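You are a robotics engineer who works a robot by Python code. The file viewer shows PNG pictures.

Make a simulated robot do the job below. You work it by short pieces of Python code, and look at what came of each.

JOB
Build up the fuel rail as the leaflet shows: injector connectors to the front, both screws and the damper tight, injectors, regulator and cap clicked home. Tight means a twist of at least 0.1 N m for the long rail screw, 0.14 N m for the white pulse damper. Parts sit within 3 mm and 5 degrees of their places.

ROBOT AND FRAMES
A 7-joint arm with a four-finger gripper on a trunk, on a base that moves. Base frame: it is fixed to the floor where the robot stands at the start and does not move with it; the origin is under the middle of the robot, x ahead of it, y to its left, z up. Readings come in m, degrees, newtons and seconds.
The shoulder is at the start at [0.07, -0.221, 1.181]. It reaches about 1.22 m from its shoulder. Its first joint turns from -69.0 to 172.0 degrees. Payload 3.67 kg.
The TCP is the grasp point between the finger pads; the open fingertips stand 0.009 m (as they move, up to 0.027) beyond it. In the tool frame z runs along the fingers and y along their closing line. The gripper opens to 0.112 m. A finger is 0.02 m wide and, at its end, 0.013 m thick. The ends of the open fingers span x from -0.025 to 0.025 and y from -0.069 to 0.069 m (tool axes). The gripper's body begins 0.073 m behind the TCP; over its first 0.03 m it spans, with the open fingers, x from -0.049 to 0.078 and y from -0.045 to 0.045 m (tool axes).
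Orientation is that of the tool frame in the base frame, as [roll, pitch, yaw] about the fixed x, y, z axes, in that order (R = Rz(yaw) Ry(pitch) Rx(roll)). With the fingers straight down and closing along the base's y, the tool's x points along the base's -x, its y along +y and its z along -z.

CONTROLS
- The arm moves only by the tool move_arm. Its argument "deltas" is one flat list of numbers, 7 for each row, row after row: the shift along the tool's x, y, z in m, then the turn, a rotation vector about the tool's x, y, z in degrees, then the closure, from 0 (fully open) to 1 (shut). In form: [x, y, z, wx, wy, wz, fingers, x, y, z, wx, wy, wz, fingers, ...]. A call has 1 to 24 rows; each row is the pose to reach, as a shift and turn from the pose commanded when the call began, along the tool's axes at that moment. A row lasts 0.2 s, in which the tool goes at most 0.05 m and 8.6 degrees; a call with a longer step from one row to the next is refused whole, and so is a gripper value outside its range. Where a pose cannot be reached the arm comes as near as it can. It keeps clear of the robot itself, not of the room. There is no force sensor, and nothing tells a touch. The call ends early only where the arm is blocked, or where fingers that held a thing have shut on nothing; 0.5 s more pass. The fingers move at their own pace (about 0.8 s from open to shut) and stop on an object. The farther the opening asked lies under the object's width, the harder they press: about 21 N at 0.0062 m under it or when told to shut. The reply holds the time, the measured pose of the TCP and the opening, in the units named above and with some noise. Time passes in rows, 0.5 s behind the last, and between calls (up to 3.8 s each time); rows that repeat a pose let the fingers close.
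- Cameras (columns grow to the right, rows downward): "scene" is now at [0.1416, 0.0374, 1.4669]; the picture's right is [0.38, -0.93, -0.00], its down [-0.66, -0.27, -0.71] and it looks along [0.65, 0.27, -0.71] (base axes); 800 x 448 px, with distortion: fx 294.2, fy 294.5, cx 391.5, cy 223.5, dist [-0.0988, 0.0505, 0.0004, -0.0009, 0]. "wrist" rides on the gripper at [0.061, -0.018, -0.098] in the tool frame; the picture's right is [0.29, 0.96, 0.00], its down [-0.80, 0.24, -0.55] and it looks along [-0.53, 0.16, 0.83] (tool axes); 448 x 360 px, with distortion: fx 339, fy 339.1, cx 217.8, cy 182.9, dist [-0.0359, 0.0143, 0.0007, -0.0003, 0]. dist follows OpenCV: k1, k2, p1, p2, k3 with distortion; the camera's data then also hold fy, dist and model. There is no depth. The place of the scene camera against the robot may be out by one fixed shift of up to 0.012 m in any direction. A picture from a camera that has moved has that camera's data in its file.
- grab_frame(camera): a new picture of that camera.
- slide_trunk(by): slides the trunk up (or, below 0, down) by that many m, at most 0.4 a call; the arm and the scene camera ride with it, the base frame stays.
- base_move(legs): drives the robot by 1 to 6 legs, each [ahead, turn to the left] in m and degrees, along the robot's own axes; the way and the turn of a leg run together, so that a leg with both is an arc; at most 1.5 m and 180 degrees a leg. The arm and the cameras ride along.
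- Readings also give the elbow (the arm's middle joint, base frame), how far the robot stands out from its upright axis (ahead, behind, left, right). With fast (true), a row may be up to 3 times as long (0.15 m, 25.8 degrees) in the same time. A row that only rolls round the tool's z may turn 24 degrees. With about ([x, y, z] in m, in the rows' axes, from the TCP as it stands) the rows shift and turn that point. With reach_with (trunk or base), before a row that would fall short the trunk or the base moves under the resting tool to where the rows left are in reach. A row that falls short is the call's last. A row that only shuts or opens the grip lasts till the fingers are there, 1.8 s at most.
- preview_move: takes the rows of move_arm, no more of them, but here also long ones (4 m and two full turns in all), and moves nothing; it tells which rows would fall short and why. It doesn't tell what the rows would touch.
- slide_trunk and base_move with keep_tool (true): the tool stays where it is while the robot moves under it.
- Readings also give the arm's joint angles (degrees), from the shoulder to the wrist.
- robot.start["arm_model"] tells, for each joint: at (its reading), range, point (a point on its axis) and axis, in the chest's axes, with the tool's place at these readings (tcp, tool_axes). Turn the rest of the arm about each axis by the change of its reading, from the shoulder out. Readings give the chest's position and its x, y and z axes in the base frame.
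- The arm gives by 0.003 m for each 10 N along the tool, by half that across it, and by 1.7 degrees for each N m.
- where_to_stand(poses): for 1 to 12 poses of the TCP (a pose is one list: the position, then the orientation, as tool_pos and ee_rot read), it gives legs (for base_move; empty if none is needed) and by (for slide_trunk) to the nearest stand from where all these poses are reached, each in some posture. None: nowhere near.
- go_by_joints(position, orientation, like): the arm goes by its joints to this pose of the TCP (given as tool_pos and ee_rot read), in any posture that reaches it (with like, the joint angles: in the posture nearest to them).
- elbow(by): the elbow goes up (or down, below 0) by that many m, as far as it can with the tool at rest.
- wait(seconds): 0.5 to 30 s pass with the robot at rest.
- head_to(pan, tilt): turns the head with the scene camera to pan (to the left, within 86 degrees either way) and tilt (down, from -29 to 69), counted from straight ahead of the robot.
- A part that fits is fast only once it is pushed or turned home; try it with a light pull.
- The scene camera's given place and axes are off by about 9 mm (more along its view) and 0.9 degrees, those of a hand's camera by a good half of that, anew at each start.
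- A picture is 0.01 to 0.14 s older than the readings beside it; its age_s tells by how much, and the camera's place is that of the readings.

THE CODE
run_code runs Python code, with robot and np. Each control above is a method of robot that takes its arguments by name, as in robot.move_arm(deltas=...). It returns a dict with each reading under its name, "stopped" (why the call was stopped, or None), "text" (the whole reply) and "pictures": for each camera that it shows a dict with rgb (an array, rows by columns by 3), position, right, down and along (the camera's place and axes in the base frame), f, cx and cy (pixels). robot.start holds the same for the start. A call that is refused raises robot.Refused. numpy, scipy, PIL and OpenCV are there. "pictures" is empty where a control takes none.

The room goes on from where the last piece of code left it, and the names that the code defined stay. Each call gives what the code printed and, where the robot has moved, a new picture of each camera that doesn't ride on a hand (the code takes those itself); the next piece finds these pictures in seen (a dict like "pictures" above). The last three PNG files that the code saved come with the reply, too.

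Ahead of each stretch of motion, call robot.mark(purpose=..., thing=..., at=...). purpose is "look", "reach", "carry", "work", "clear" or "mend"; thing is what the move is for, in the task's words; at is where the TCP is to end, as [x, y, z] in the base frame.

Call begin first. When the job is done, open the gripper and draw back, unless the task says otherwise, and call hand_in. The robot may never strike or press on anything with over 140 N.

Request:
begin()

```text
The code runs in /workdir/runs/start0.
t: 0.0
tool_pos: [0.3089, 0.3125, 1.1447]
ee_rot: [-179.9, 0.0, -180.0]
grip_width: 0.1119
joint angles: [119.8, -7.5, 94.7, 113.0, 117.7, 79.3, -61.0]
elbow: [0.5138, -0.1168, 1.4387]
trunk travel left (down, up): [-0.629, 0.211]
robot x, y, heading: [-0.0009, -0.0008, 0.1]
stands out: [0.609, 0.28, 0.391, 0.3]
chest position: [-0.0007, -0.0004, 1.1816]
chest axes: [[1.0, 0.0, -0.0001], [0.0, 1.0, 0.0], [0.0001, 0.0, 1.0]]
head pan, tilt: [22.3, 45.1]
at 0 s; pictures: scene
```

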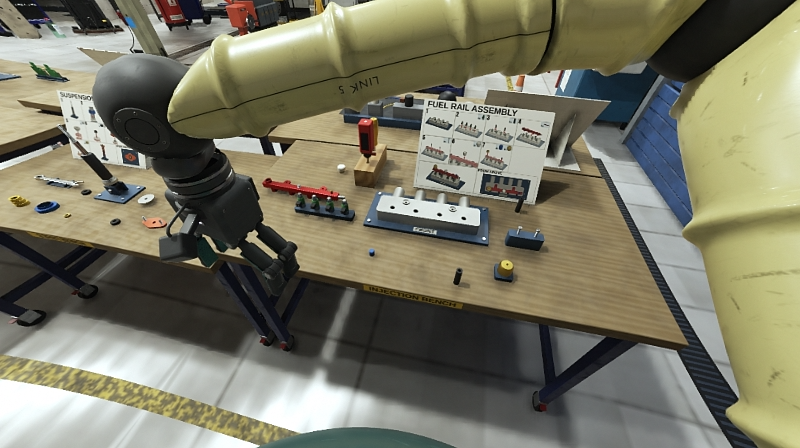

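```python
import cv2, json
from PIL import Image
print({k:v for k,v in robot.start.items() if k not in('pictures','text')})
r=robot.grab_frame(camera='scene')
p=r['pictures']['scene']
print({k:v for k,v in p.items() if k!='rgb'})
im=p['rgb']
def crop(im,x0,y0,x1,y1,s,name):
    c=cv2.resize(im[y0:y1,x0:x1],None,fx=s,fy=s,interpolation=cv2.INTER_CUBIC)
    Image.fromarray(c).save(name)
crop(im,405,85,565,215,7,'a.png')
crop(im,250,100,570,300,4,'b.png')
r=robot.grab_frame(camera='wrist')
w=r['pictures']['wrist']
print({k:v for k,v in w.items() if k!='rgb'})
Image.fromarray(w['rgb']).save('c.png')
```

```text
{'stopped': None, 't': 0.0, 'tool_pos': [0.3089, 0.3125, 1.1447], 'ee_rot': [-179.9, 0.0, -180.0], 'grip_width': 0.1119, 'joint angles': [119.8, -7.5, 94.7, 113.0, 117.7, 79.3, -61.0], 'elbow': [0.5138, -0.1168, 1.4387], 'trunk travel left (down, up)': [-0.629, 0.211], 'robot x, y, heading': [-0.0009, -0.0008, 0.1], 'stands out': [0.609, 0.28, 0.391, 0.3], 'chest position': [-0.0007, -0.0004, 1.1816], 'chest axes': [[1.0, 0.0, -0.0001], [0.0, 1.0, 0.0], [0.0001, 0.0, 1.0]], 'head pan, tilt': [22.3, 45.1], 'arm_model': {'at': [119.83, -7.45, 94.74, 112.96, 117.72, 79.3, -60.98], 'range': [[-66.0, 170.0], [-23.0, 147.0], [-147.0, 147.0], [2.0, 144.0], [-164.0, 164.0], [-115.0, 115.0], [-172.0, 172.0]], 'point': [[0.0698, -0.1361, 0.0001], [0.0698, -0.2214, 0.0001], [0.204, -0.2012, 0.0771], [0.5115, -0.1179, 0.2569], [0.465, 0.0326, 0.2451], [0.3094, 0.313, 0.1845], [0.3094, 0.313, 0.1295]], 'axis': [[0.0, -1.0, 0.0], [0.4976, 0.0, -0.8674], [0.8601, 0.1297, 0.4934], [-0.4866, -0.0819, 0.8698], [-0.4767, 0.8592, -0.1857], [-0.8744, -0.4851, -0.0001], [0.0001, 0.0, -1.0]], 'slides': [False, False, False, False, False, False, False], 'tcp': [0.3095, 0.313, -0.037], 'tool_axes':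 [[-1.0, 0.0, -0.0001], [0.0, 1.0, 0.0], [0.0001, 0.0, -1.0]]}}
{'position': array([0.1416, 0.0374, 1.4669]), 'right': array([ 3.787e-01, -9.255e-01, -1.000e-04]), 'down': array([-0.656 , -0.2683, -0.7054]), 'along': array([ 0.6529,  0.2672, -0.7088]), 'f': 294.2, 'cx': 391.5, 'cy': 223.5, 'fy': 294.5, 'dist': array([-0.0988,  0.0505,  0.0004, -0.0009,  0.    ]), 'model': 'radial', 'age_s': 0.043}
{'position': array([0.2504, 0.2958, 1.2406]), 'right': array([-2.878e-01,  9.577e-01,  9.000e-04]), 'down': array([0.7973, 0.239 , 0.5543]), 'along': array([ 0.5306,  0.1603, -0.8323]), 'f': 339.0, 'cx': 217.8, 'cy': 182.9, 'fy': 339.1, 'dist': array([-0.0359,  0.0143,  0.0007, -0.0003,  0.    ]), 'model': 'radial', 'age_s': 0.049}
at 0 s; pictures: a.png, b.png, c.png
```

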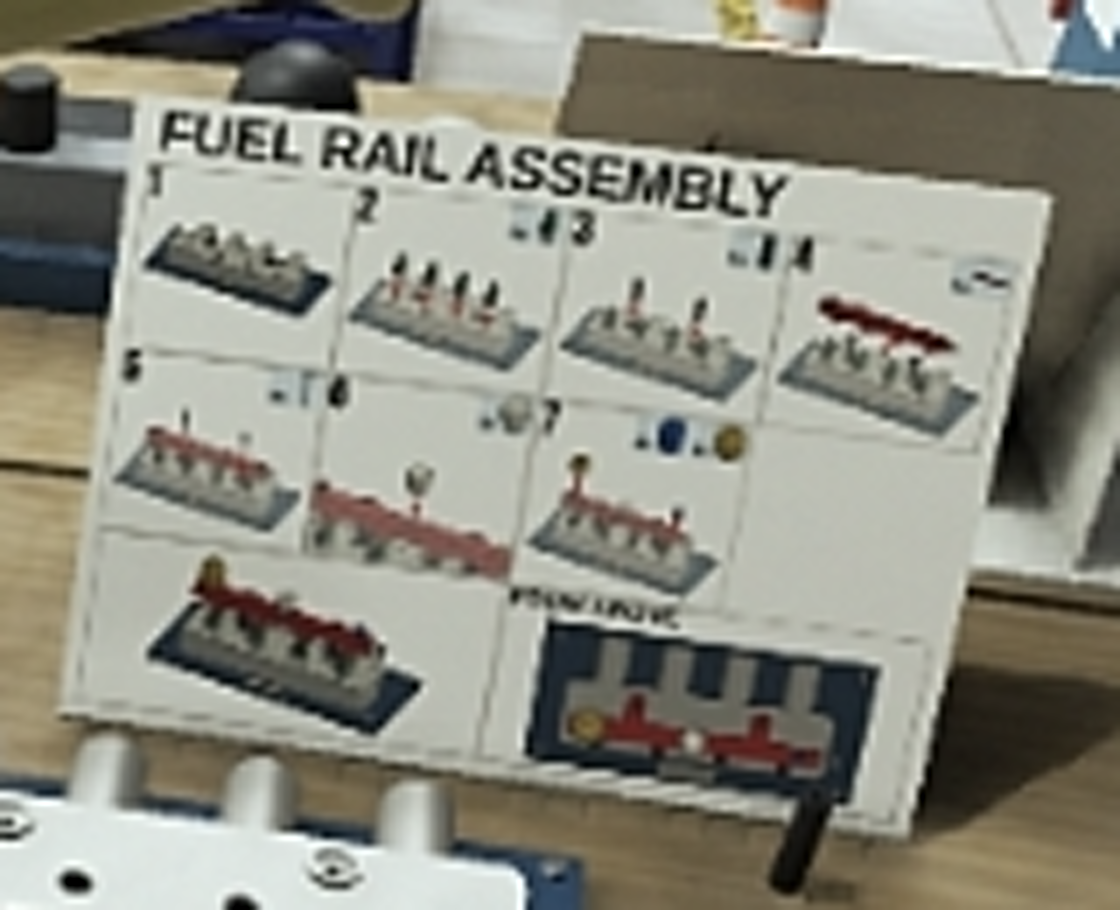

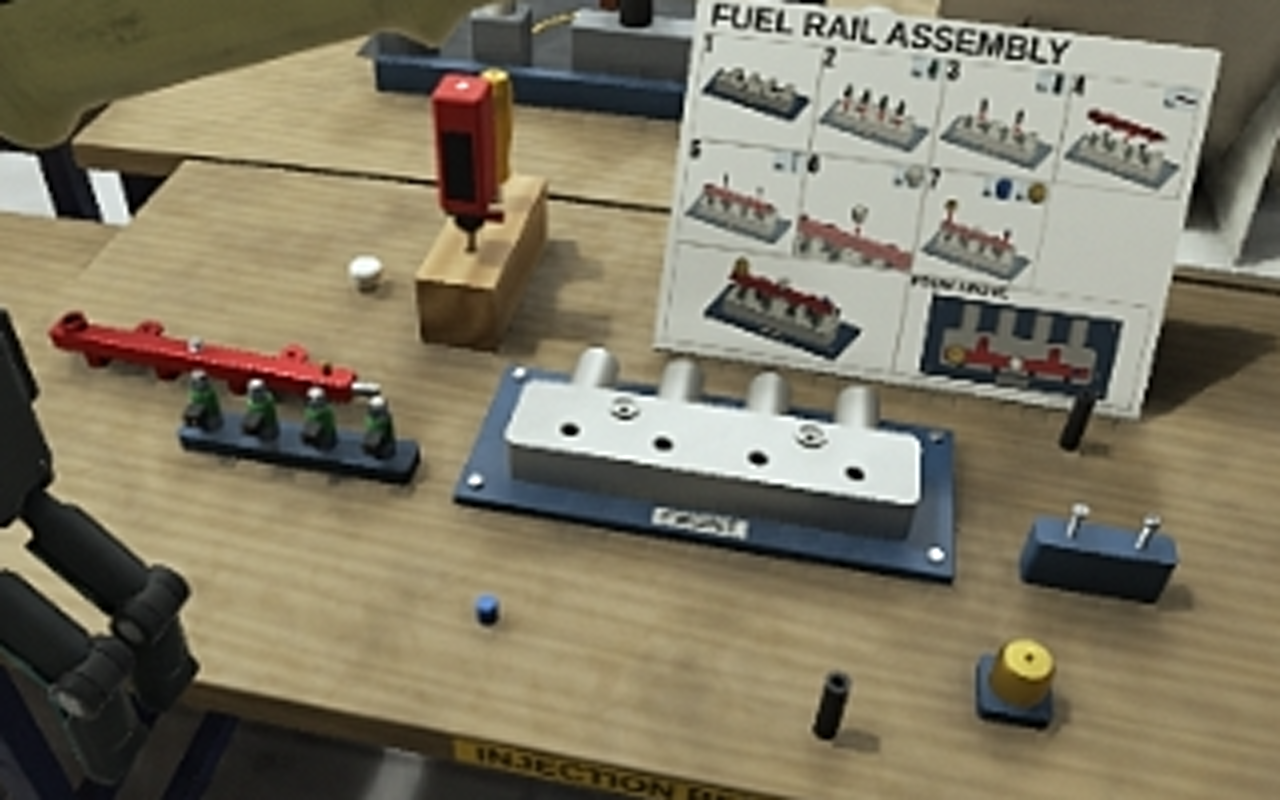

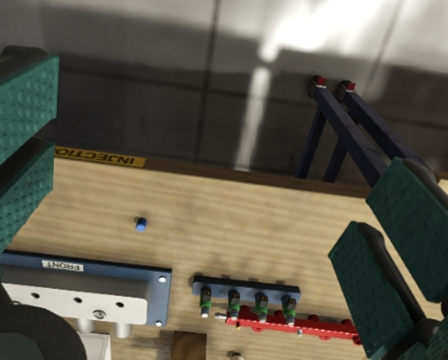

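```python
from scipy.spatial.transform import Rotation as Rot
from scipy.optimize import least_squares
np.set_printoptions(precision=4,suppress=True,linewidth=150)
def K(p): return np.array([[p['f'],0,p['cx']],[0,p['fy'],p['cy']],[0,0,1.]])
def CR(p):
    M=np.array([p['right'],p['down'],p['along']]).T
    u,s,vt=np.linalg.svd(M); return u@vt
def ray(p,uv):
    x=cv2.undistortPointsIter(np.array(uv,float).reshape(1,1,2),K(p),np.array(p['dist']),None,None,(3,50,1e-9))[0,0]
    d=CR(p)@np.array([x[0],x[1],1.]); return d/np.linalg.norm(d)
def onz(p,uv,z):
    d=ray(p,uv); o=np.array(p['position']); return o+d*(z-o[2])/d[2]
def proj(p,X):
    X=np.atleast_2d(np.array(X,float)); c=(X-np.array(p['position']))@CR(p)
    uv,_=cv2.projectPoints(c,np.zeros(3),np.zeros(3),K(p),np.array(p['dist'])); return uv[:,0,:]
def tri(obs):
    A=np.zeros((3,3));b=np.zeros(3)
    for p,uv in obs:
        d=ray(p,uv);M=np.eye(3)-np.outer(d,d);A+=M;b+=M@np.array(p['position'])
    X=np.linalg.solve(A,b)
    return X,[ (proj(p,X)[0]-uv).round(1) for p,uv in obs]
def grab(cam,n=6):
    ps=[];rs=[]
    for i in range(n):
        r=robot.grab_frame(camera=cam); ps.append(r['pictures'][cam]); rs.append(r)
    p=dict(ps[-1])
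    p['rgb']=np.clip(np.mean([q['rgb'].astype(float) for q in ps],0)+.5,0,255).astype(np.uint8)
    for k in('position','right','down','along'): p[k]=np.mean([q[k] for q in ps],0)
    p['rs']=[{k:v for k,v in r.items() if k!='pictures'} for r in rs]
    return p
S0=grab('scene',10); W0=grab('wrist',10)
print(W0['rs'][0]);print(W0['rs'][-1])
crop(S0['rgb'],405,85,565,215,7,'a.png')
crop(S0['rgb'],250,105,410,225,8,'b.png')
crop(W0['rgb'],0,200,448,360,3,'c.png')
```

```text
{'stopped': None, 'text': 'taken', 'taken': ''}
{'stopped': None, 'text': 'taken', 'taken': ''}
at 0 s; pictures: a.png, b.png, c.png
```

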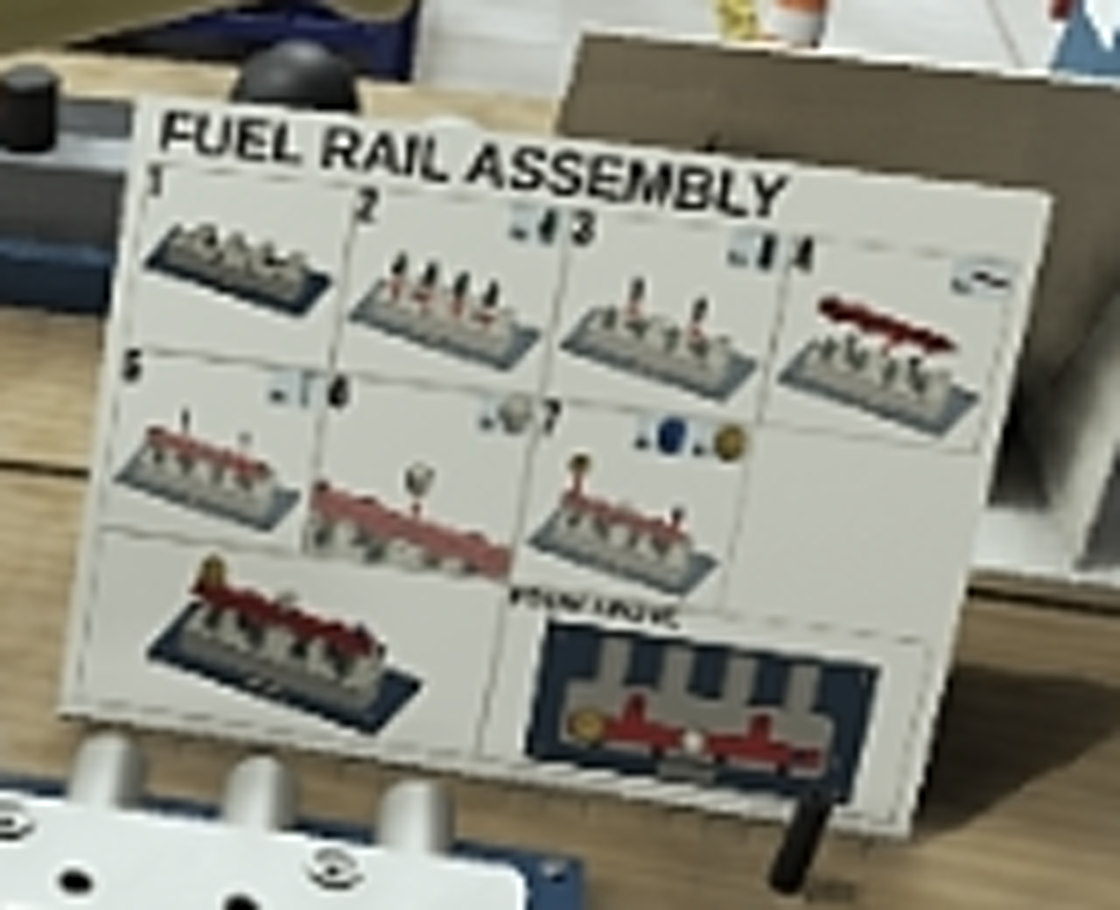

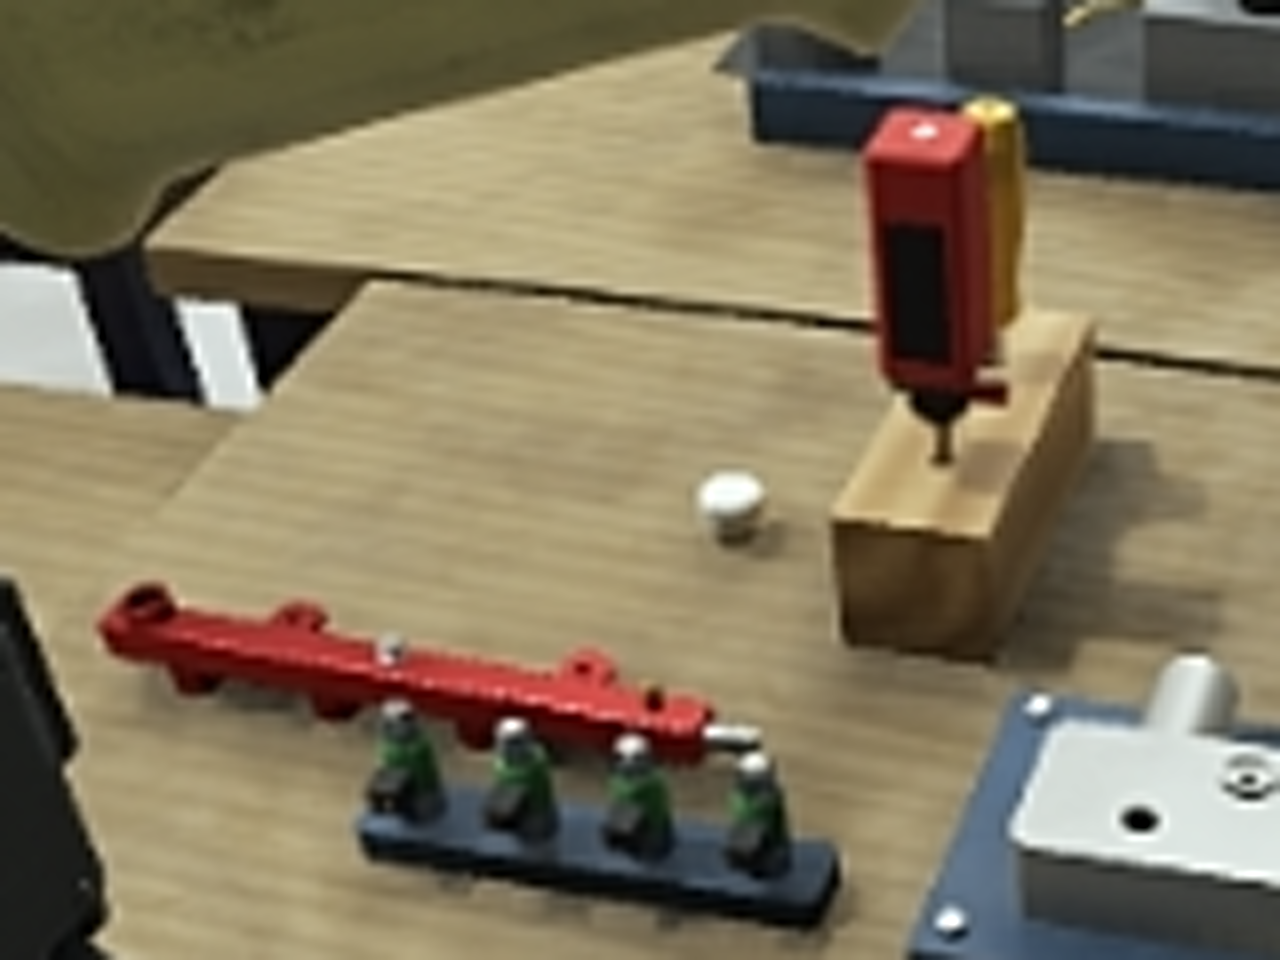

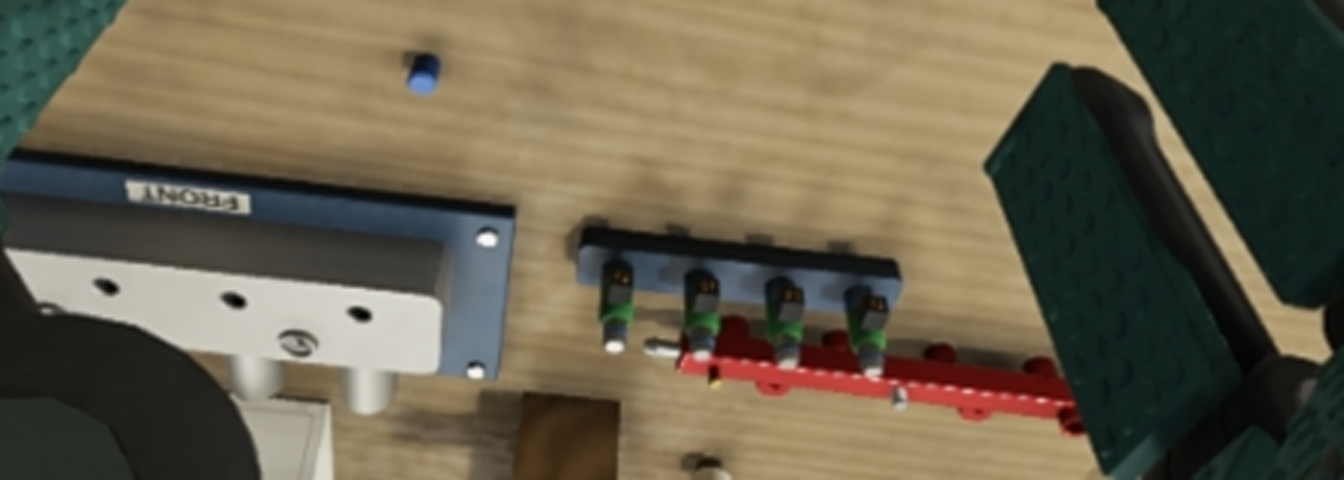

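```python
print(np.abs(S0['rgb'].astype(int)-im).mean())
def u(x,y,x0,y0,s): return np.array([x0+(x+.5)/s-.5,y0+(y+.5)/s-.5])
F={'cap':(u(487,603,250,100,4),u(421,83,0,200,3)),
'boltFL':(u(475,481,250,100,4),u(487,238,0,200,3)),
'boltBL':(u(519,372,250,100,4),u(476,371,0,200,3)),
'h1':(u(570,429,250,100,4),u(360,314,0,200,3)),
'h2':(u(663,443,250,100,4),u(234,300,0,200,3)),
'h3':(u(758,458,250,100,4),u(107,287,0,200,3)),
'boss1':(u(625,409,250,100,4),u(298,342,0,200,3)),
'inj4':(u(755,765,250,105,8),u(614,345,0,200,3)),
'inj1':(u(397,712,250,105,8),u(872,370,0,200,3)),
'plateFL':(u(455,497,250,100,4),u(514,214,0,200,3)),
}
for k,(a,b) in F.items(): print(k,*tri([(S0,a),(W0,b)]))
```

```text
0.6128896949404762
cap [0.5916 0.2799 0.8627] [array([-0. , -2.2]), array([-0.3, -4.1])]
boltFL [0.6818 0.3317 0.8736] [array([-0.3, -1.5]), array([-0.6, -2.8])]
boltBL [0.802  0.3499 0.8754] [array([-0.2, -0.6]), array([-0.3, -1. ])]
h1 [0.7304 0.2771 0.9004] [array([-0.2, -1. ]), array([-0.4, -1.9])]
h2 [0.7465 0.2111 0.8953] [array([-0.1, -0.9]), array([-0.2, -1.6])]
h3 [0.7617 0.1439 0.8913] [array([-0.1, -0.8]), array([-0.1, -1.6])]
boss1 [0.7664 0.2479 0.8997] [array([-0.2, -0.9]), array([-0.3, -1.6])]
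inj4 [0.6745 0.4014 0.9306] [array([-0.4, -1.2]), array([-0.9, -2.4])]
inj1 [0.6273 0.5141 0.9547] [array([-0.5, -0.8]), array([-1.1, -1.7])]
plateFL [0.6702 0.3428 0.8639] [array([-0.3, -1.5]), array([-0.6, -2.8])]
at 0 s; pictures: none, as the robot has not moved
```

```python
L={'cap':((487,615),.85),'spacerA':((826,735),.85),'spacerB':((1069,447),.85),'reg':((1014,700),.86),'screwblk':((1090,590),.85),
'damper':((366,287),.85),'blockFL':((420,343),.85),'blockFR':((497,349),.85),'railL':((68,322),.885),'railR':((350,378),.88),
'edge1':((200,685),.85),'edge2':((780,792),.85),'leafL':((657,348),.85),'leafR':((1140,417),.85),'plFL':((455,502),.85),'plFR':((952,582),.85),'plBR':((955,430),.86),'drv':((471,250),.92)}
for k,(a,z) in L.items(): print(k,onz(S0,u(*a,250,100,4),z))
print(onz(S0,(688,344),.85),onz(S0,(605,178),.85),onz(S0,(296,140),.85))
print(onz(W0,(100,150),.85),onz(W0,(330,184),.85))
crop(S0['rgb'],440,180,580,300,8,'b.png')
crop(S0['rgb'],150,230,750,448,2,'c.png')
print(onz(S0,(540,408),0),onz(S0,(287,348),0),onz(S0,(267,343),0))
```

```text
cap [0.5845 0.2772 0.85  ]
spacerA [0.5769 0.0424 0.85  ]
spacerB [ 0.9089 -0.0745  0.85  ]
reg [ 0.6392 -0.0627  0.86  ]
screwblk [ 0.762  -0.1026  0.85  ]
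damper [0.8868 0.5391 0.85  ]
blockFL [0.8318 0.4556 0.85  ]
blockFR [0.8489 0.3913 0.85  ]
railL [0.7089 0.72   0.885 ]
railR [0.7379 0.4658 0.88  ]
edge1 [0.4613 0.4237 0.85  ]
edge2 [0.5274 0.0584 0.85  ]
leafL [0.9016 0.2665 0.85  ]
leafR [ 0.9692 -0.1264  0.85  ]
plFL [0.6723 0.3441 0.85  ]
plFR [ 0.7327 -0.0101  0.85  ]
plBR [0.8817 0.0138 0.86  ]
drv [0.8816 0.427  0.92  ]
[ 0.613  -0.4663  0.85  ] [ 1.2266 -0.3687  0.85  ] [1.0172 0.831  0.85  ]
[0.4941 0.2089 0.85  ] [0.4562 0.5213 0.85  ]
[ 0.6714 -0.4618  0.    ] [0.4748 0.7428 0.    ] [0.455  0.8532 0.    ]
at 0 s; pictures: b.png, c.png
```

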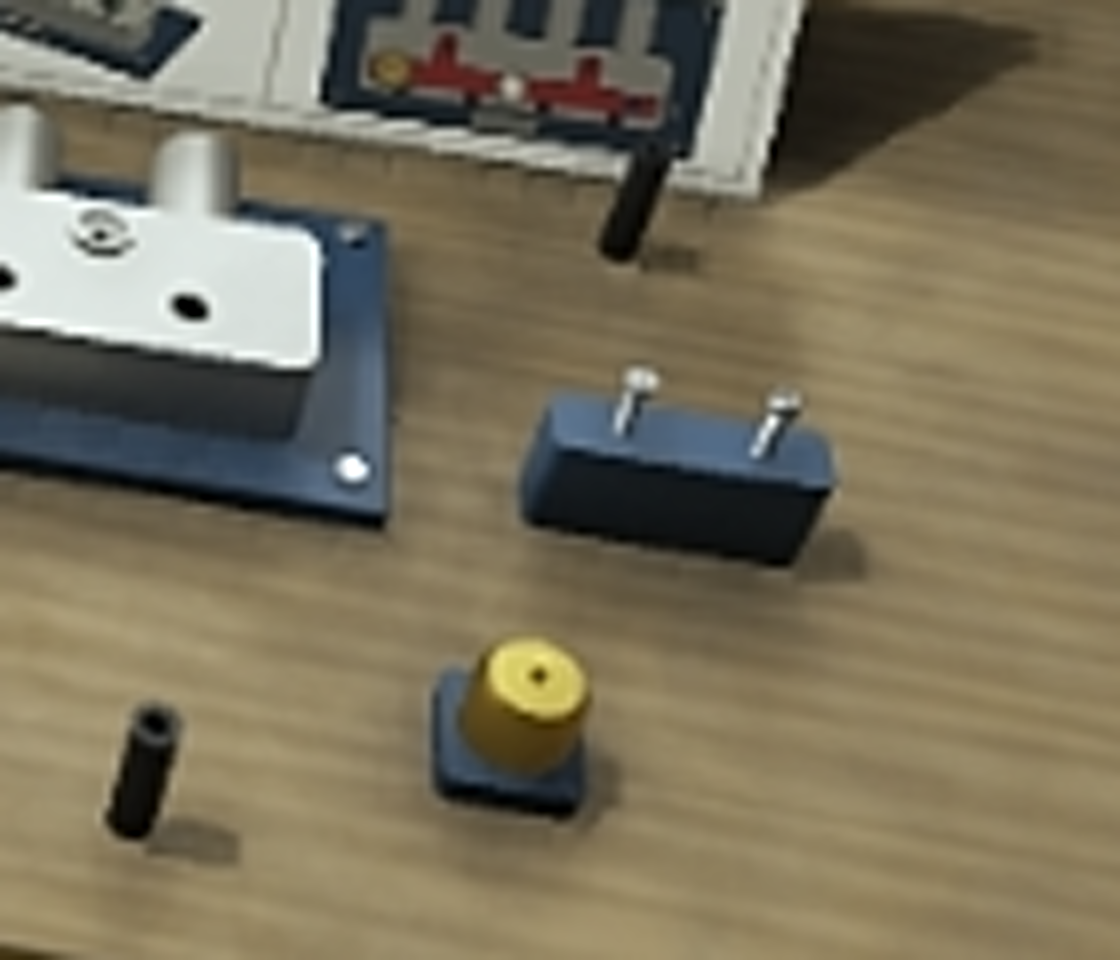

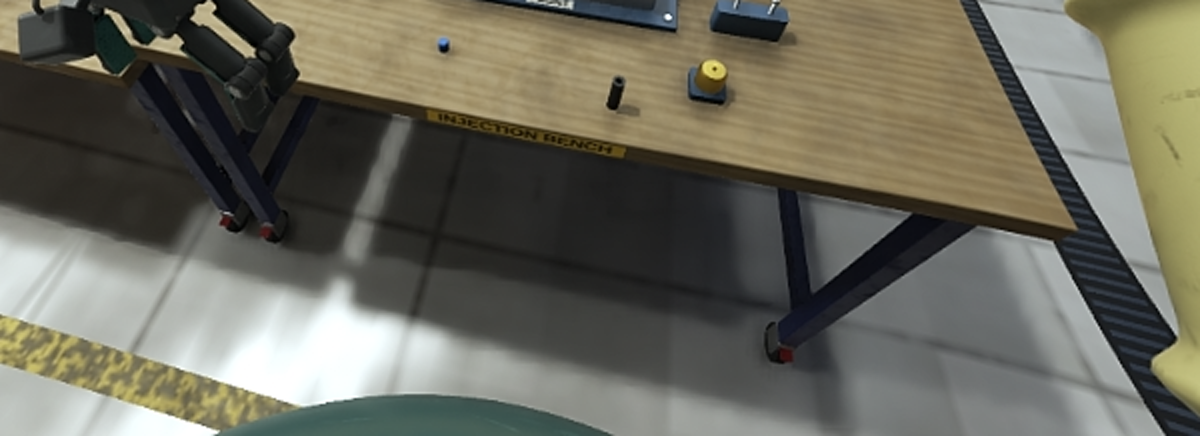

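```python
crop(S0['rgb'],150,160,310,300,7,'b.png')
def TR(r): return Rot.from_euler('xyz',r['ee_rot'],degrees=True).as_matrix(), np.array(r['tool_pos'])
R0,t0=TR(robot.start)
c=cv2.resize(W0['rgb'],None,fx=3,fy=3,interpolation=cv2.INTER_CUBIC)
c=(255*(c/255.)**0.6).astype(np.uint8)
for x in(-.025,-.005,.005,.025):
  for y in(-.056,.056):
    q=proj(W0,t0+R0@np.array([x,y,.009]))[0]; cv2.circle(c,tuple(((q+.5)*3).astype(int)),4,(255,0,0),-1)
q=proj(W0,t0)[0]; cv2.circle(c,tuple(((q+.5)*3).astype(int)),4,(255,255,0),-1);print(q)
Image.fromarray(c).save('c.png')
print(R0.T@(W0['position']-t0),R0.T@CR(W0))
```

```text
[215.0152 175.3596]
[ 0.0585 -0.0169 -0.0959] [[ 0.2878 -0.7973 -0.5306]
 [ 0.9577  0.2381  0.1617]
 [-0.0026 -0.5547  0.832 ]]
at 0 s; pictures: b.png, c.png
```

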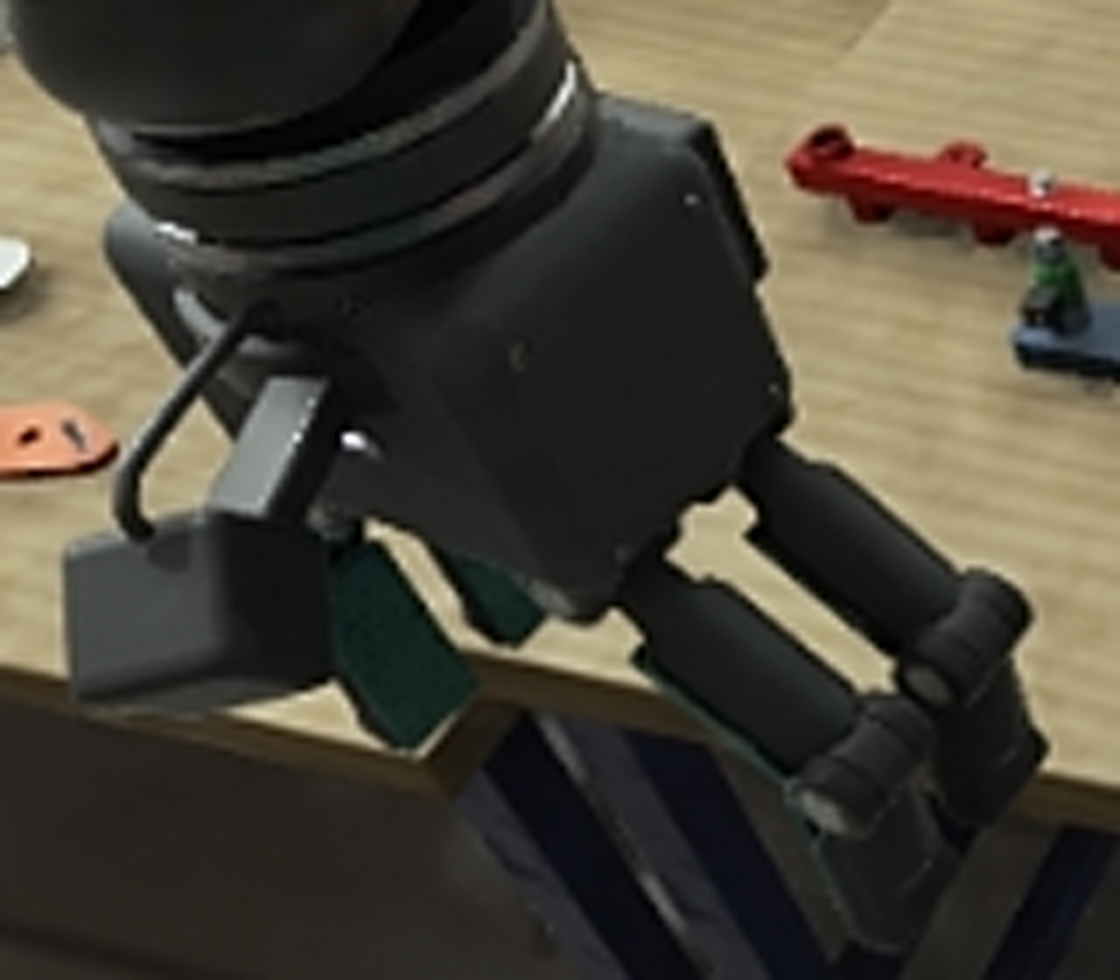

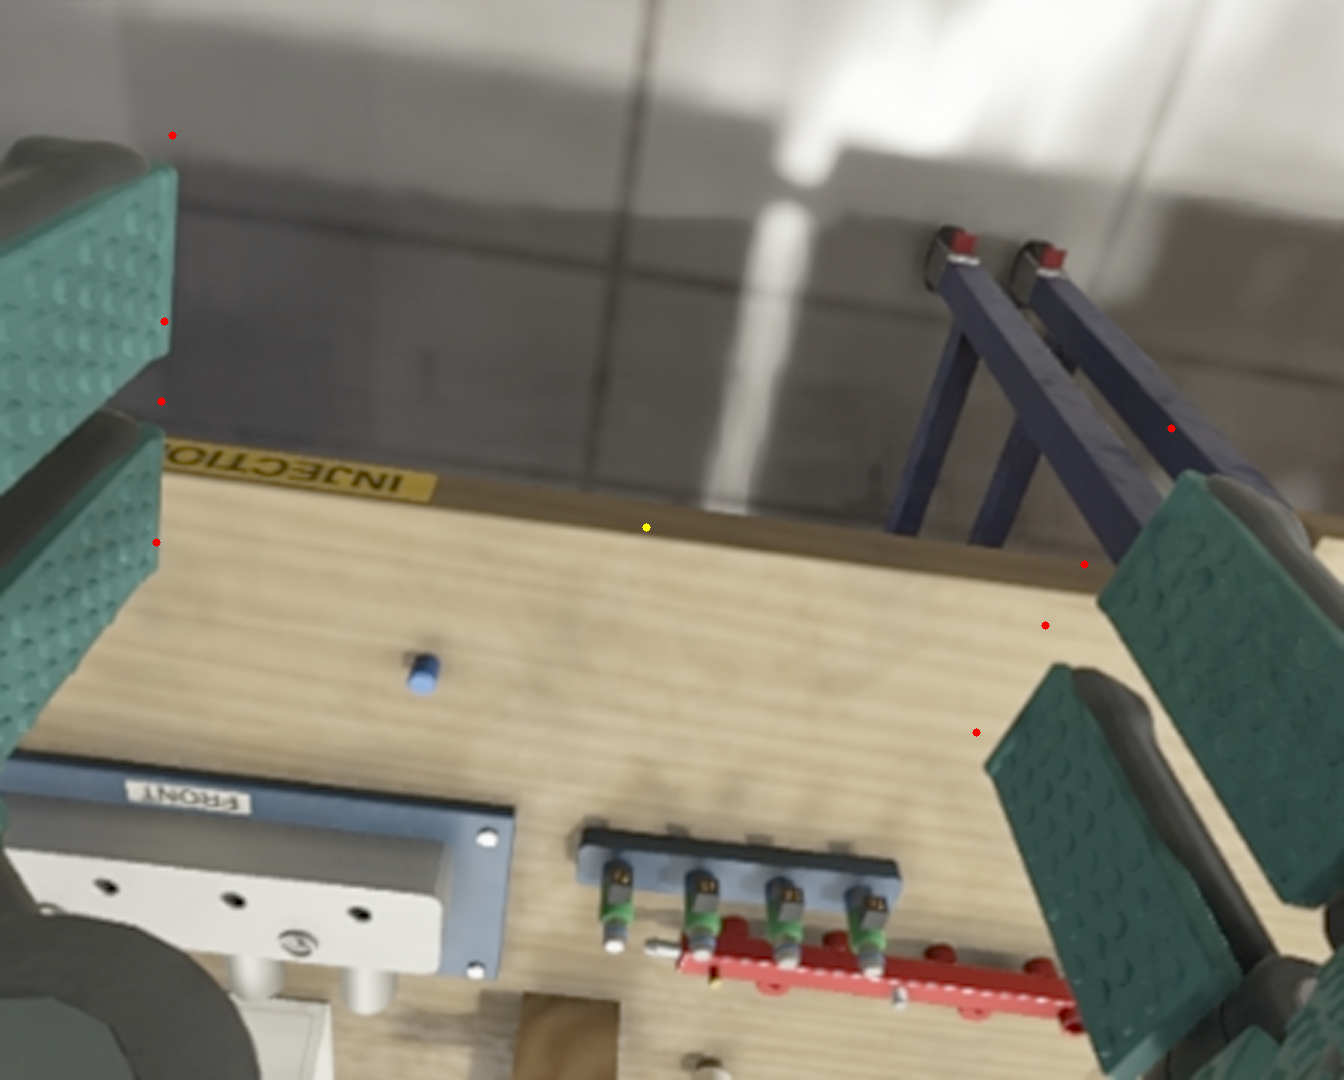

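```python
for i in range(4):
    q=robot.grab_frame(camera='wrist')['pictures']['wrist'];print(q['position'],q['right'],q['along'],q['age_s'])
P3=np.array([[x,y,.009] for y in(-.056,.056) for x in(.025,.005,-.005,-.025)])
P2=np.array([u(*a,0,0,3) for a in[(178,168),(169,352),(165,430),(158,567),(1183,472),(1097,602),(1055,664),(985,767)]])
Rm0=R0.T@CR(W0); tm0=R0.T@(W0['position']-t0)
def mkcam(R,t,base=W0):
    p={k:base[k] for k in('f','fy','cx','cy','dist')};p.update(position=t,right=R[:,0],down=R[:,1],along=R[:,2]);return p
def res(x):
    c=mkcam(Rm0@Rot.from_rotvec(x[3:]).as_matrix(),tm0+x[:3])
    return np.r_[(proj(c,P3)-P2).ravel(),x[:3]/.005,x[3:]/.008]
s=least_squares(res,np.zeros(6));print(tm0+s.x[:3],np.degrees(s.x[3:]),s.fun)
AM=robot.start['arm_model']
def fk(q):
    R=np.eye(3);t=np.zeros(3);pts=[]
    for i in range(7):
        a=np.array(AM['axis'][i]);p=np.array(AM['point'][i]);pts.append(R@p+t)
        Ri=Rot.from_rotvec(a/np.linalg.norm(a)*np.radians(q[i]-AM['at'][i])).as_matrix()
        t=R@(p-Ri@p)+t;R=R@Ri
    return R@np.array(AM['tool_axes']).T,R@np.array(AM['tcp'])+t,pts
ps=[[.63,.51,.94],[.72,.59,.88],[.887,.54,.88],[.88,.43,1.05],[.97,.44,1.15],[.909,-.075,.89],[.64,-.06,.89],[.577,.042,.89],[.76,.2,1.2]]
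print(robot.where_to_stand(poses=[p+[180,0,-170] for p in ps])['text'])
```

```text
[0.2504 0.2958 1.2406] [-0.2878  0.9577  0.0009] [ 0.5306  0.1603 -0.8323] 0.049
[0.2504 0.2958 1.2406] [-0.2878  0.9577  0.0009] [ 0.5306  0.1603 -0.8323] 0.049
[0.2504 0.2958 1.2406] [-0.2878  0.9577  0.0009] [ 0.5306  0.1603 -0.8323] 0.049
[0.2504 0.2958 1.2406] [-0.2878  0.9577  0.0009] [ 0.5306  0.1603 -0.8323] 0.049
[ 0.0609 -0.018  -0.0925] [ 0.0461 -0.1995 -0.6877] [ 0.1926 -0.3902 -0.0091 -0.2025  0.0268  0.3784  0.2329  1.1458  0.8853 -0.8855 -0.7055  0.4449 -0.1154 -0.5306 -0.7311  0.1288  0.4864 -0.2343
  0.6712  0.1006 -0.4353 -1.5004]
legs: [[0.0, 68.2], [0.4039, 0.0], [0.0, -68.2]]
by: 0.0
at 0 s; pictures: scene
```

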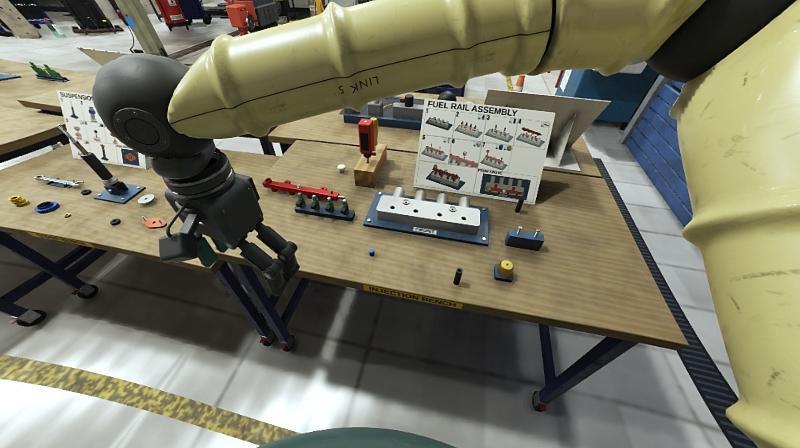

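```python
def show(r):
    print({k:r[k] for k in('stopped','t','tool_pos','ee_rot','grip_width','joint angles','elbow','robot x, y, heading','chest position') if k in r})
robot.mark(purpose='reach',thing='injection bench with the fuel rail parts',at=[0.35,0.73,1.145])
r=robot.base_move(legs=[[0,75],[0.383,0],[0,-65.3]]);show(r)
r=robot.head_to(pan=-15,tilt=46);show(r)
S1=grab('scene',4);W1=grab('wrist',4)
crop(W1['rgb'],0,0,448,360,2,'c.png')
last=r
```

```text
{'stopped': None, 't': 8.5, 'tool_pos': [0.3831, 0.7176, 1.1431], 'ee_rot': [-180.0, 0.0, -172.9], 'grip_width': 0.1119, 'joint angles': [119.8, -7.5, 94.8, 113.0, 117.7, 79.3, -60.9], 'elbow': [0.6379, 0.3153, 1.4405], 'robot x, y, heading': [0.1123, 0.3654, 6.9], 'chest position': [0.1152, 0.3683, 1.1804]}
{'stopped': None, 't': 9.9, 'tool_pos': [0.383, 0.7175, 1.1432], 'ee_rot': [-180.0, 0.0, -172.9], 'grip_width': 0.1119, 'joint angles': [119.8, -7.5, 94.8, 113.0, 117.7, 79.3, -60.9], 'elbow': [0.6344, 0.3158, 1.4354], 'robot x, y, heading': [0.1123, 0.3654, 6.9], 'chest position': [0.1153, 0.368, 1.1804]}
at 10 s; pictures: scene, c.png
```

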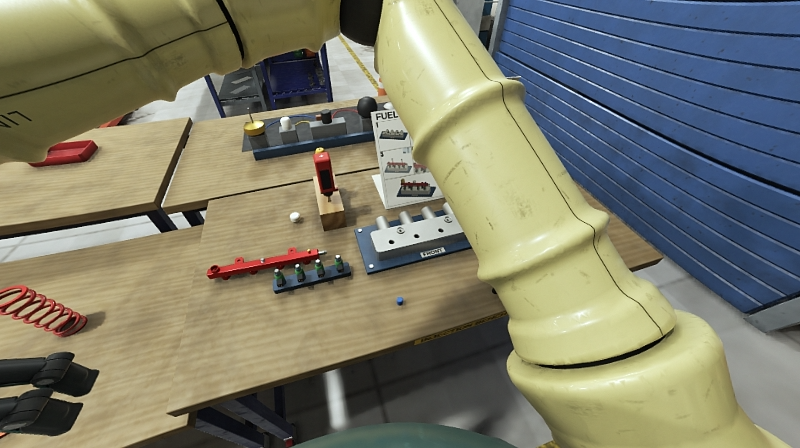

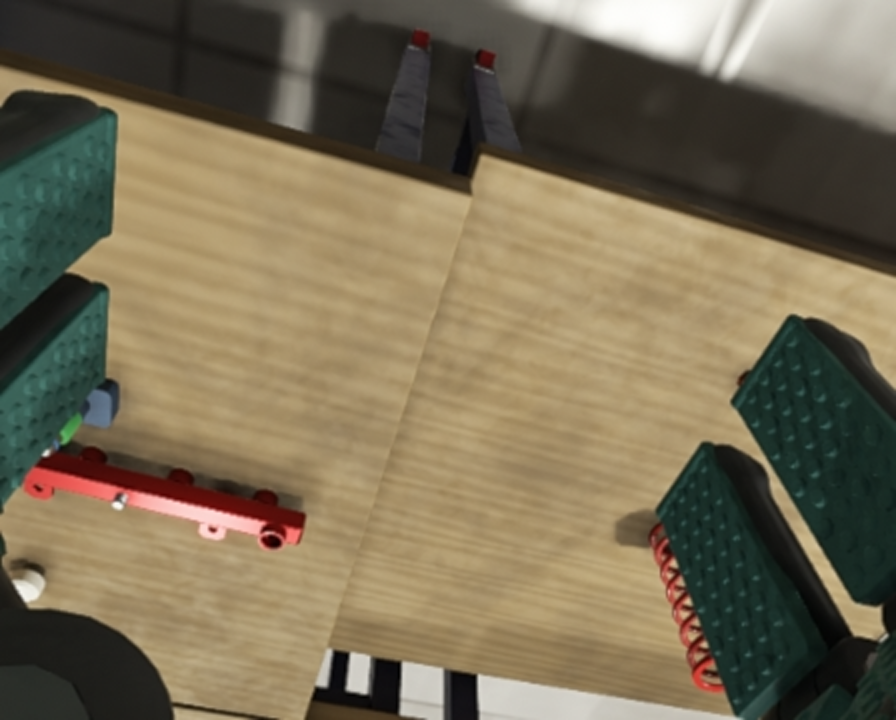

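```python
crop(S1['rgb'],200,200,360,310,8,'a.png')
crop(S1['rgb'],280,105,470,285,6,'b.png')
print({k:v for k,v in S1.items() if k not in('rgb','rs')})
```

```text
{'position': array([0.261 , 0.3609, 1.4656]), 'right': array([-0.1362, -0.9907,  0.    ]), 'down': array([-0.7116,  0.0978, -0.6957]), 'along': array([ 0.6892, -0.0947, -0.7183]), 'f': 294.2, 'cx': 391.5, 'cy': 223.5, 'fy': 294.5, 'dist': array([-0.0988,  0.0505,  0.0004, -0.0009,  0.    ]), 'model': 'radial', 'age_s': 0.03}
at 10 s; pictures: a.png, b.png
```

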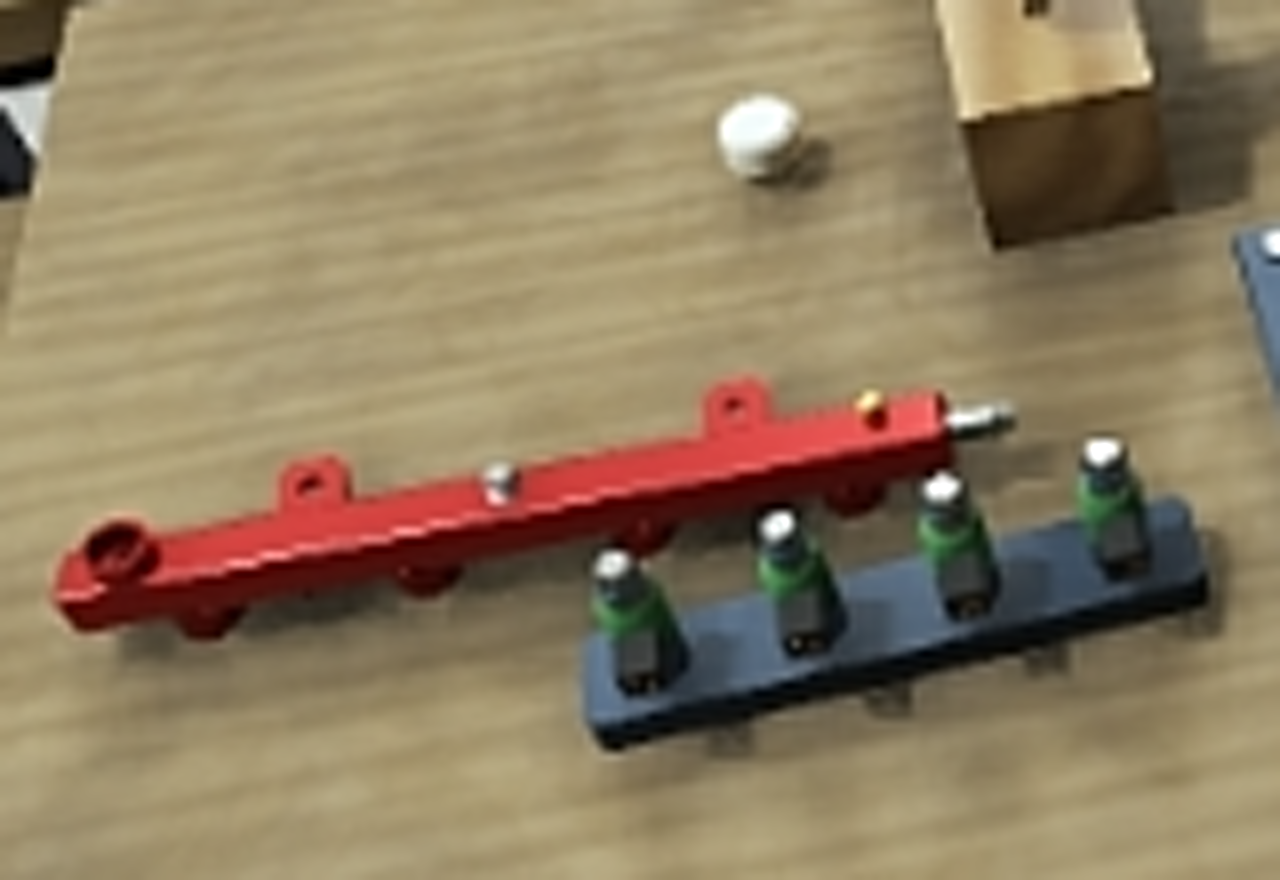

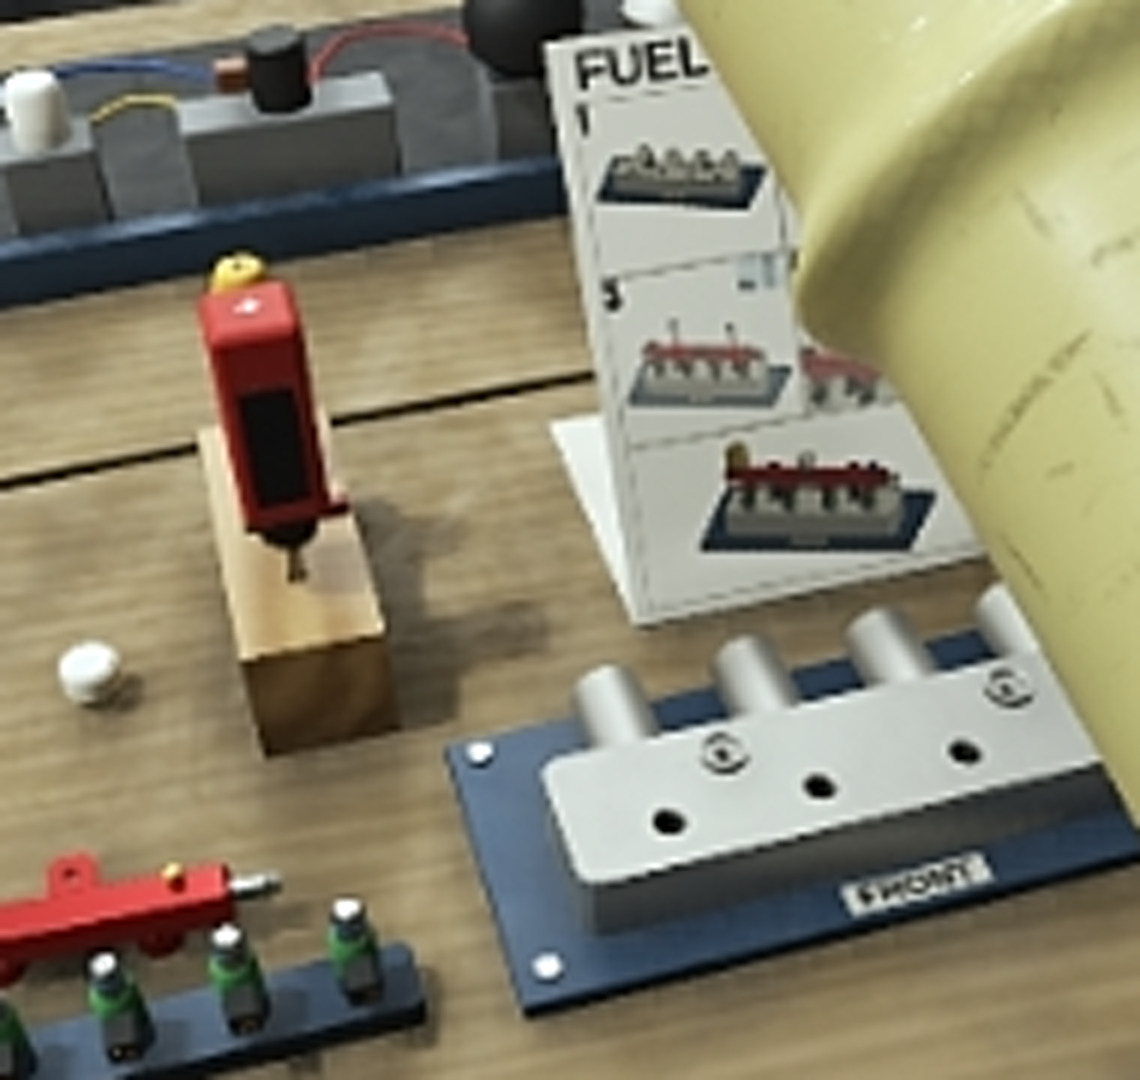

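```python
F1={'boltFL':u(548,965,280,105,6),'boltBL':u(479,751,280,105,6),'h1':u(669,821,280,105,6),'h2':u(819,786,280,105,6),'h3':u(964,751,280,105,6),'boss1':u(724,752,280,105,6),
'inj4':u(1101,450,200,200,8),'inj1':u(612,563,200,200,8)}
for k in F1: print(k,*tri([(S0,F[k][0]),(S1,F1[k])]),tri([(W0,F[k][1]),(S1,F1[k])])[0])
def RD(yaw,tilt=0):
    # fingers down; yaw 0: camera toward the robot. tilt>0: fingers lean to point along the yaw direction
    return Rot.from_euler('z',yaw,degrees=True).as_matrix()@Rot.from_euler('y',-tilt,degrees=True).as_matrix()@np.diag([-1.,1,-1])
class C: pass
C.R,C.t=TR(last);C.g=0.
def clos(w): return float(np.clip(1-w/.112,0,1))
def rows_abs(poses):
    out=[]
    for t,R,g in poses:
        out+=list(C.R.T@(t-C.t))+list(Rot.from_matrix(C.R.T@R).as_rotvec(degrees=True))+[g]
    return [float(x) for x in out]
LOG=[]
def send(poses,**kw):
    global last
    for i in range(0,len(poses),24):
        ch=poses[i:i+24]
        r=robot.move_arm(deltas=rows_abs(ch),**kw);last=r
        C.t,C.R,C.g=np.array(ch[-1][0]),ch[-1][1],ch[-1][2]
        Rr,tr=TR(r);LOG.append((C.t.copy(),C.R.copy(),C.g,{k:v for k,v in r.items() if k!='pictures'}))
        print('t',r['t'],'pos',tr,'err mm',((tr-C.t)*1e3).round(1),'deg',Rot.from_matrix(Rr@C.R.T).as_rotvec(degrees=True).round(2),'w',r['grip_width'],'q',r['joint angles'],'ch',r['chest position'][2])
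        if r['stopped']:
            print(r['text']);raise RuntimeError('stopped '+str(r['stopped']))
    return r
def plan(pts,R=None,w=None,step=.04,rstep=7.5,blend=.03,rspan=(0,1),gspan=(0,1),nmin=1):
    P=[C.t]+[np.array(p,float) for p in pts]
    R=C.R if R is None else R; g=C.g if w is None else clos(w)
    D=[P[0]]
    for i in range(1,len(P)-1):
        a,b,c=P[i-1],P[i],P[i+1];la,lc=np.linalg.norm(b-a),np.linalg.norm(c-b)
        p0=b+(a-b)/la*min(blend,la/2);p1=b+(c-b)/lc*min(blend,lc/2)
        for s in np.linspace(0,1,12): D.append((1-s)**2*p0+2*s*(1-s)*b+s*s*p1)
    D.append(P[-1]);D=np.array(D);S=np.r_[0,np.cumsum(np.linalg.norm(np.diff(D,axis=0),axis=1)+1e-12)]
    rv=Rot.from_matrix(R@C.R.T).as_rotvec()
    f=lambda s,sp:np.clip((s-sp[0])/(sp[1]-sp[0]),0,1)
    for n in range(nmin,200):
        x=np.arange(n+1)/n; s=.45*x+.55*(3*x*x-2*x**3)
        if np.diff(s).max()*S[-1]<=step+1e-9 and np.diff(f(s,rspan)).max()*np.degrees(np.linalg.norm(rv))<=rstep: break
    return [(np.array([np.interp(k*S[-1],S,D[:,j]) for j in range(3)]),Rot.from_rotvec(rv*f(k,rspan)).as_matrix()@C.R,float(C.g+(g-C.g)*f(k,gspan))) for k in s[1:]]
def go(pts,**kw): return send(plan(pts,**kw))
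def prev(pts,**kw): print(robot.preview_move(deltas=rows_abs(plan(pts,**kw)[-24:]))['text'])
prev([[.6,.42,1.05]],R=RD(9.7))
```

```text
boltFL [0.726  0.3529 0.8236] [array([ 0.6, -0.9]), array([-0.2,  1.3])] [0.7165 0.3444 0.8464]
boltBL [0.8596 0.375  0.8249] [array([ 0.4, -0.7]), array([-0.1,  0.9])] [0.8506 0.3649 0.8422]
h1 [0.7726 0.2921 0.8594] [array([ 0.4, -0.7]), array([-0.1,  1. ])] [0.7606 0.2854 0.8802]
h2 [0.7856 0.2206 0.8581] [array([ 0.4, -0.7]), array([-0.1,  0.8])] [0.7718 0.2161 0.8789]
h3 [0.7983 0.1486 0.8573] [array([ 0.4, -0.7]), array([-0.1,  0.9])] [0.7832 0.1467 0.8784]
boss1 [0.811  0.2609 0.8593] [array([ 0.4, -0.7]), array([-0.1,  0.9])] [0.7977 0.2547 0.88  ]
inj4 [0.7296 0.4355 0.8749] [array([ 0.6, -0.9]), array([-0.2,  1.3])] [0.72   0.4237 0.8976]
inj1 [0.706  0.5865 0.8735] [array([ 0.6, -0.9]), array([-0.3,  1.4])] [0.6985 0.5688 0.898 ]
every row is in reach
at 10 s; pictures: scene
```

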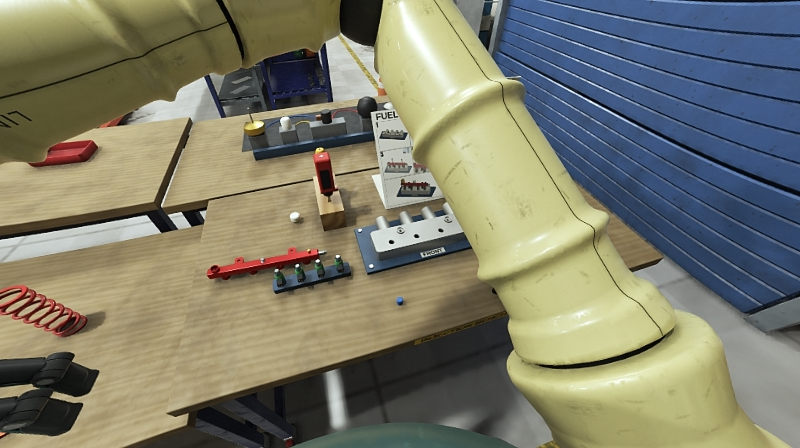

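```python
WS={}
def wp(name,s=3,n=4,file='c.png',gam=.8):
    p=grab('wrist',n);p['r']={k:v for k,v in last.items() if k!='pictures'};p['cmd']=(C.t.copy(),C.R.copy(),C.g);WS[name]=p
    if file:
        c=cv2.resize(p['rgb'],None,fx=s,fy=s,interpolation=cv2.INTER_CUBIC)
        Image.fromarray((255*(c/255.)**gam).astype(np.uint8)).save(file)
    return p
W1['r']={k:v for k,v in last.items() if k!='pictures'};WS['w1']=W1
robot.mark(purpose='reach',thing='injector',at=[0.715,0.423,0.90])
go([[.60,.53,1.04]],R=RD(9.7));wp('w2',file='a.png')
go([[.675,.37,1.0]]);wp('w3',file='b.png');
```

```text
t 12.4 pos [0.5992 0.5304 1.0369] err mm [-0.8  0.4 -3.1] deg [ 0.08  0.12 -0.3 ] w 0.1119 q [109.8, 20.7, 81.0, 122.8, 104.9, 78.6, -83.2] ch 1.1804
t 14.0 pos [0.6732 0.3704 0.9973] err mm [-1.8  0.4 -2.7] deg [0.2  0.03 0.3 ] w 0.1119 q [108.0, 40.8, 75.1, 127.3, 99.2, 79.4, -98.9] ch 1.1819
at 14 s; pictures: scene, a.png, b.png
```

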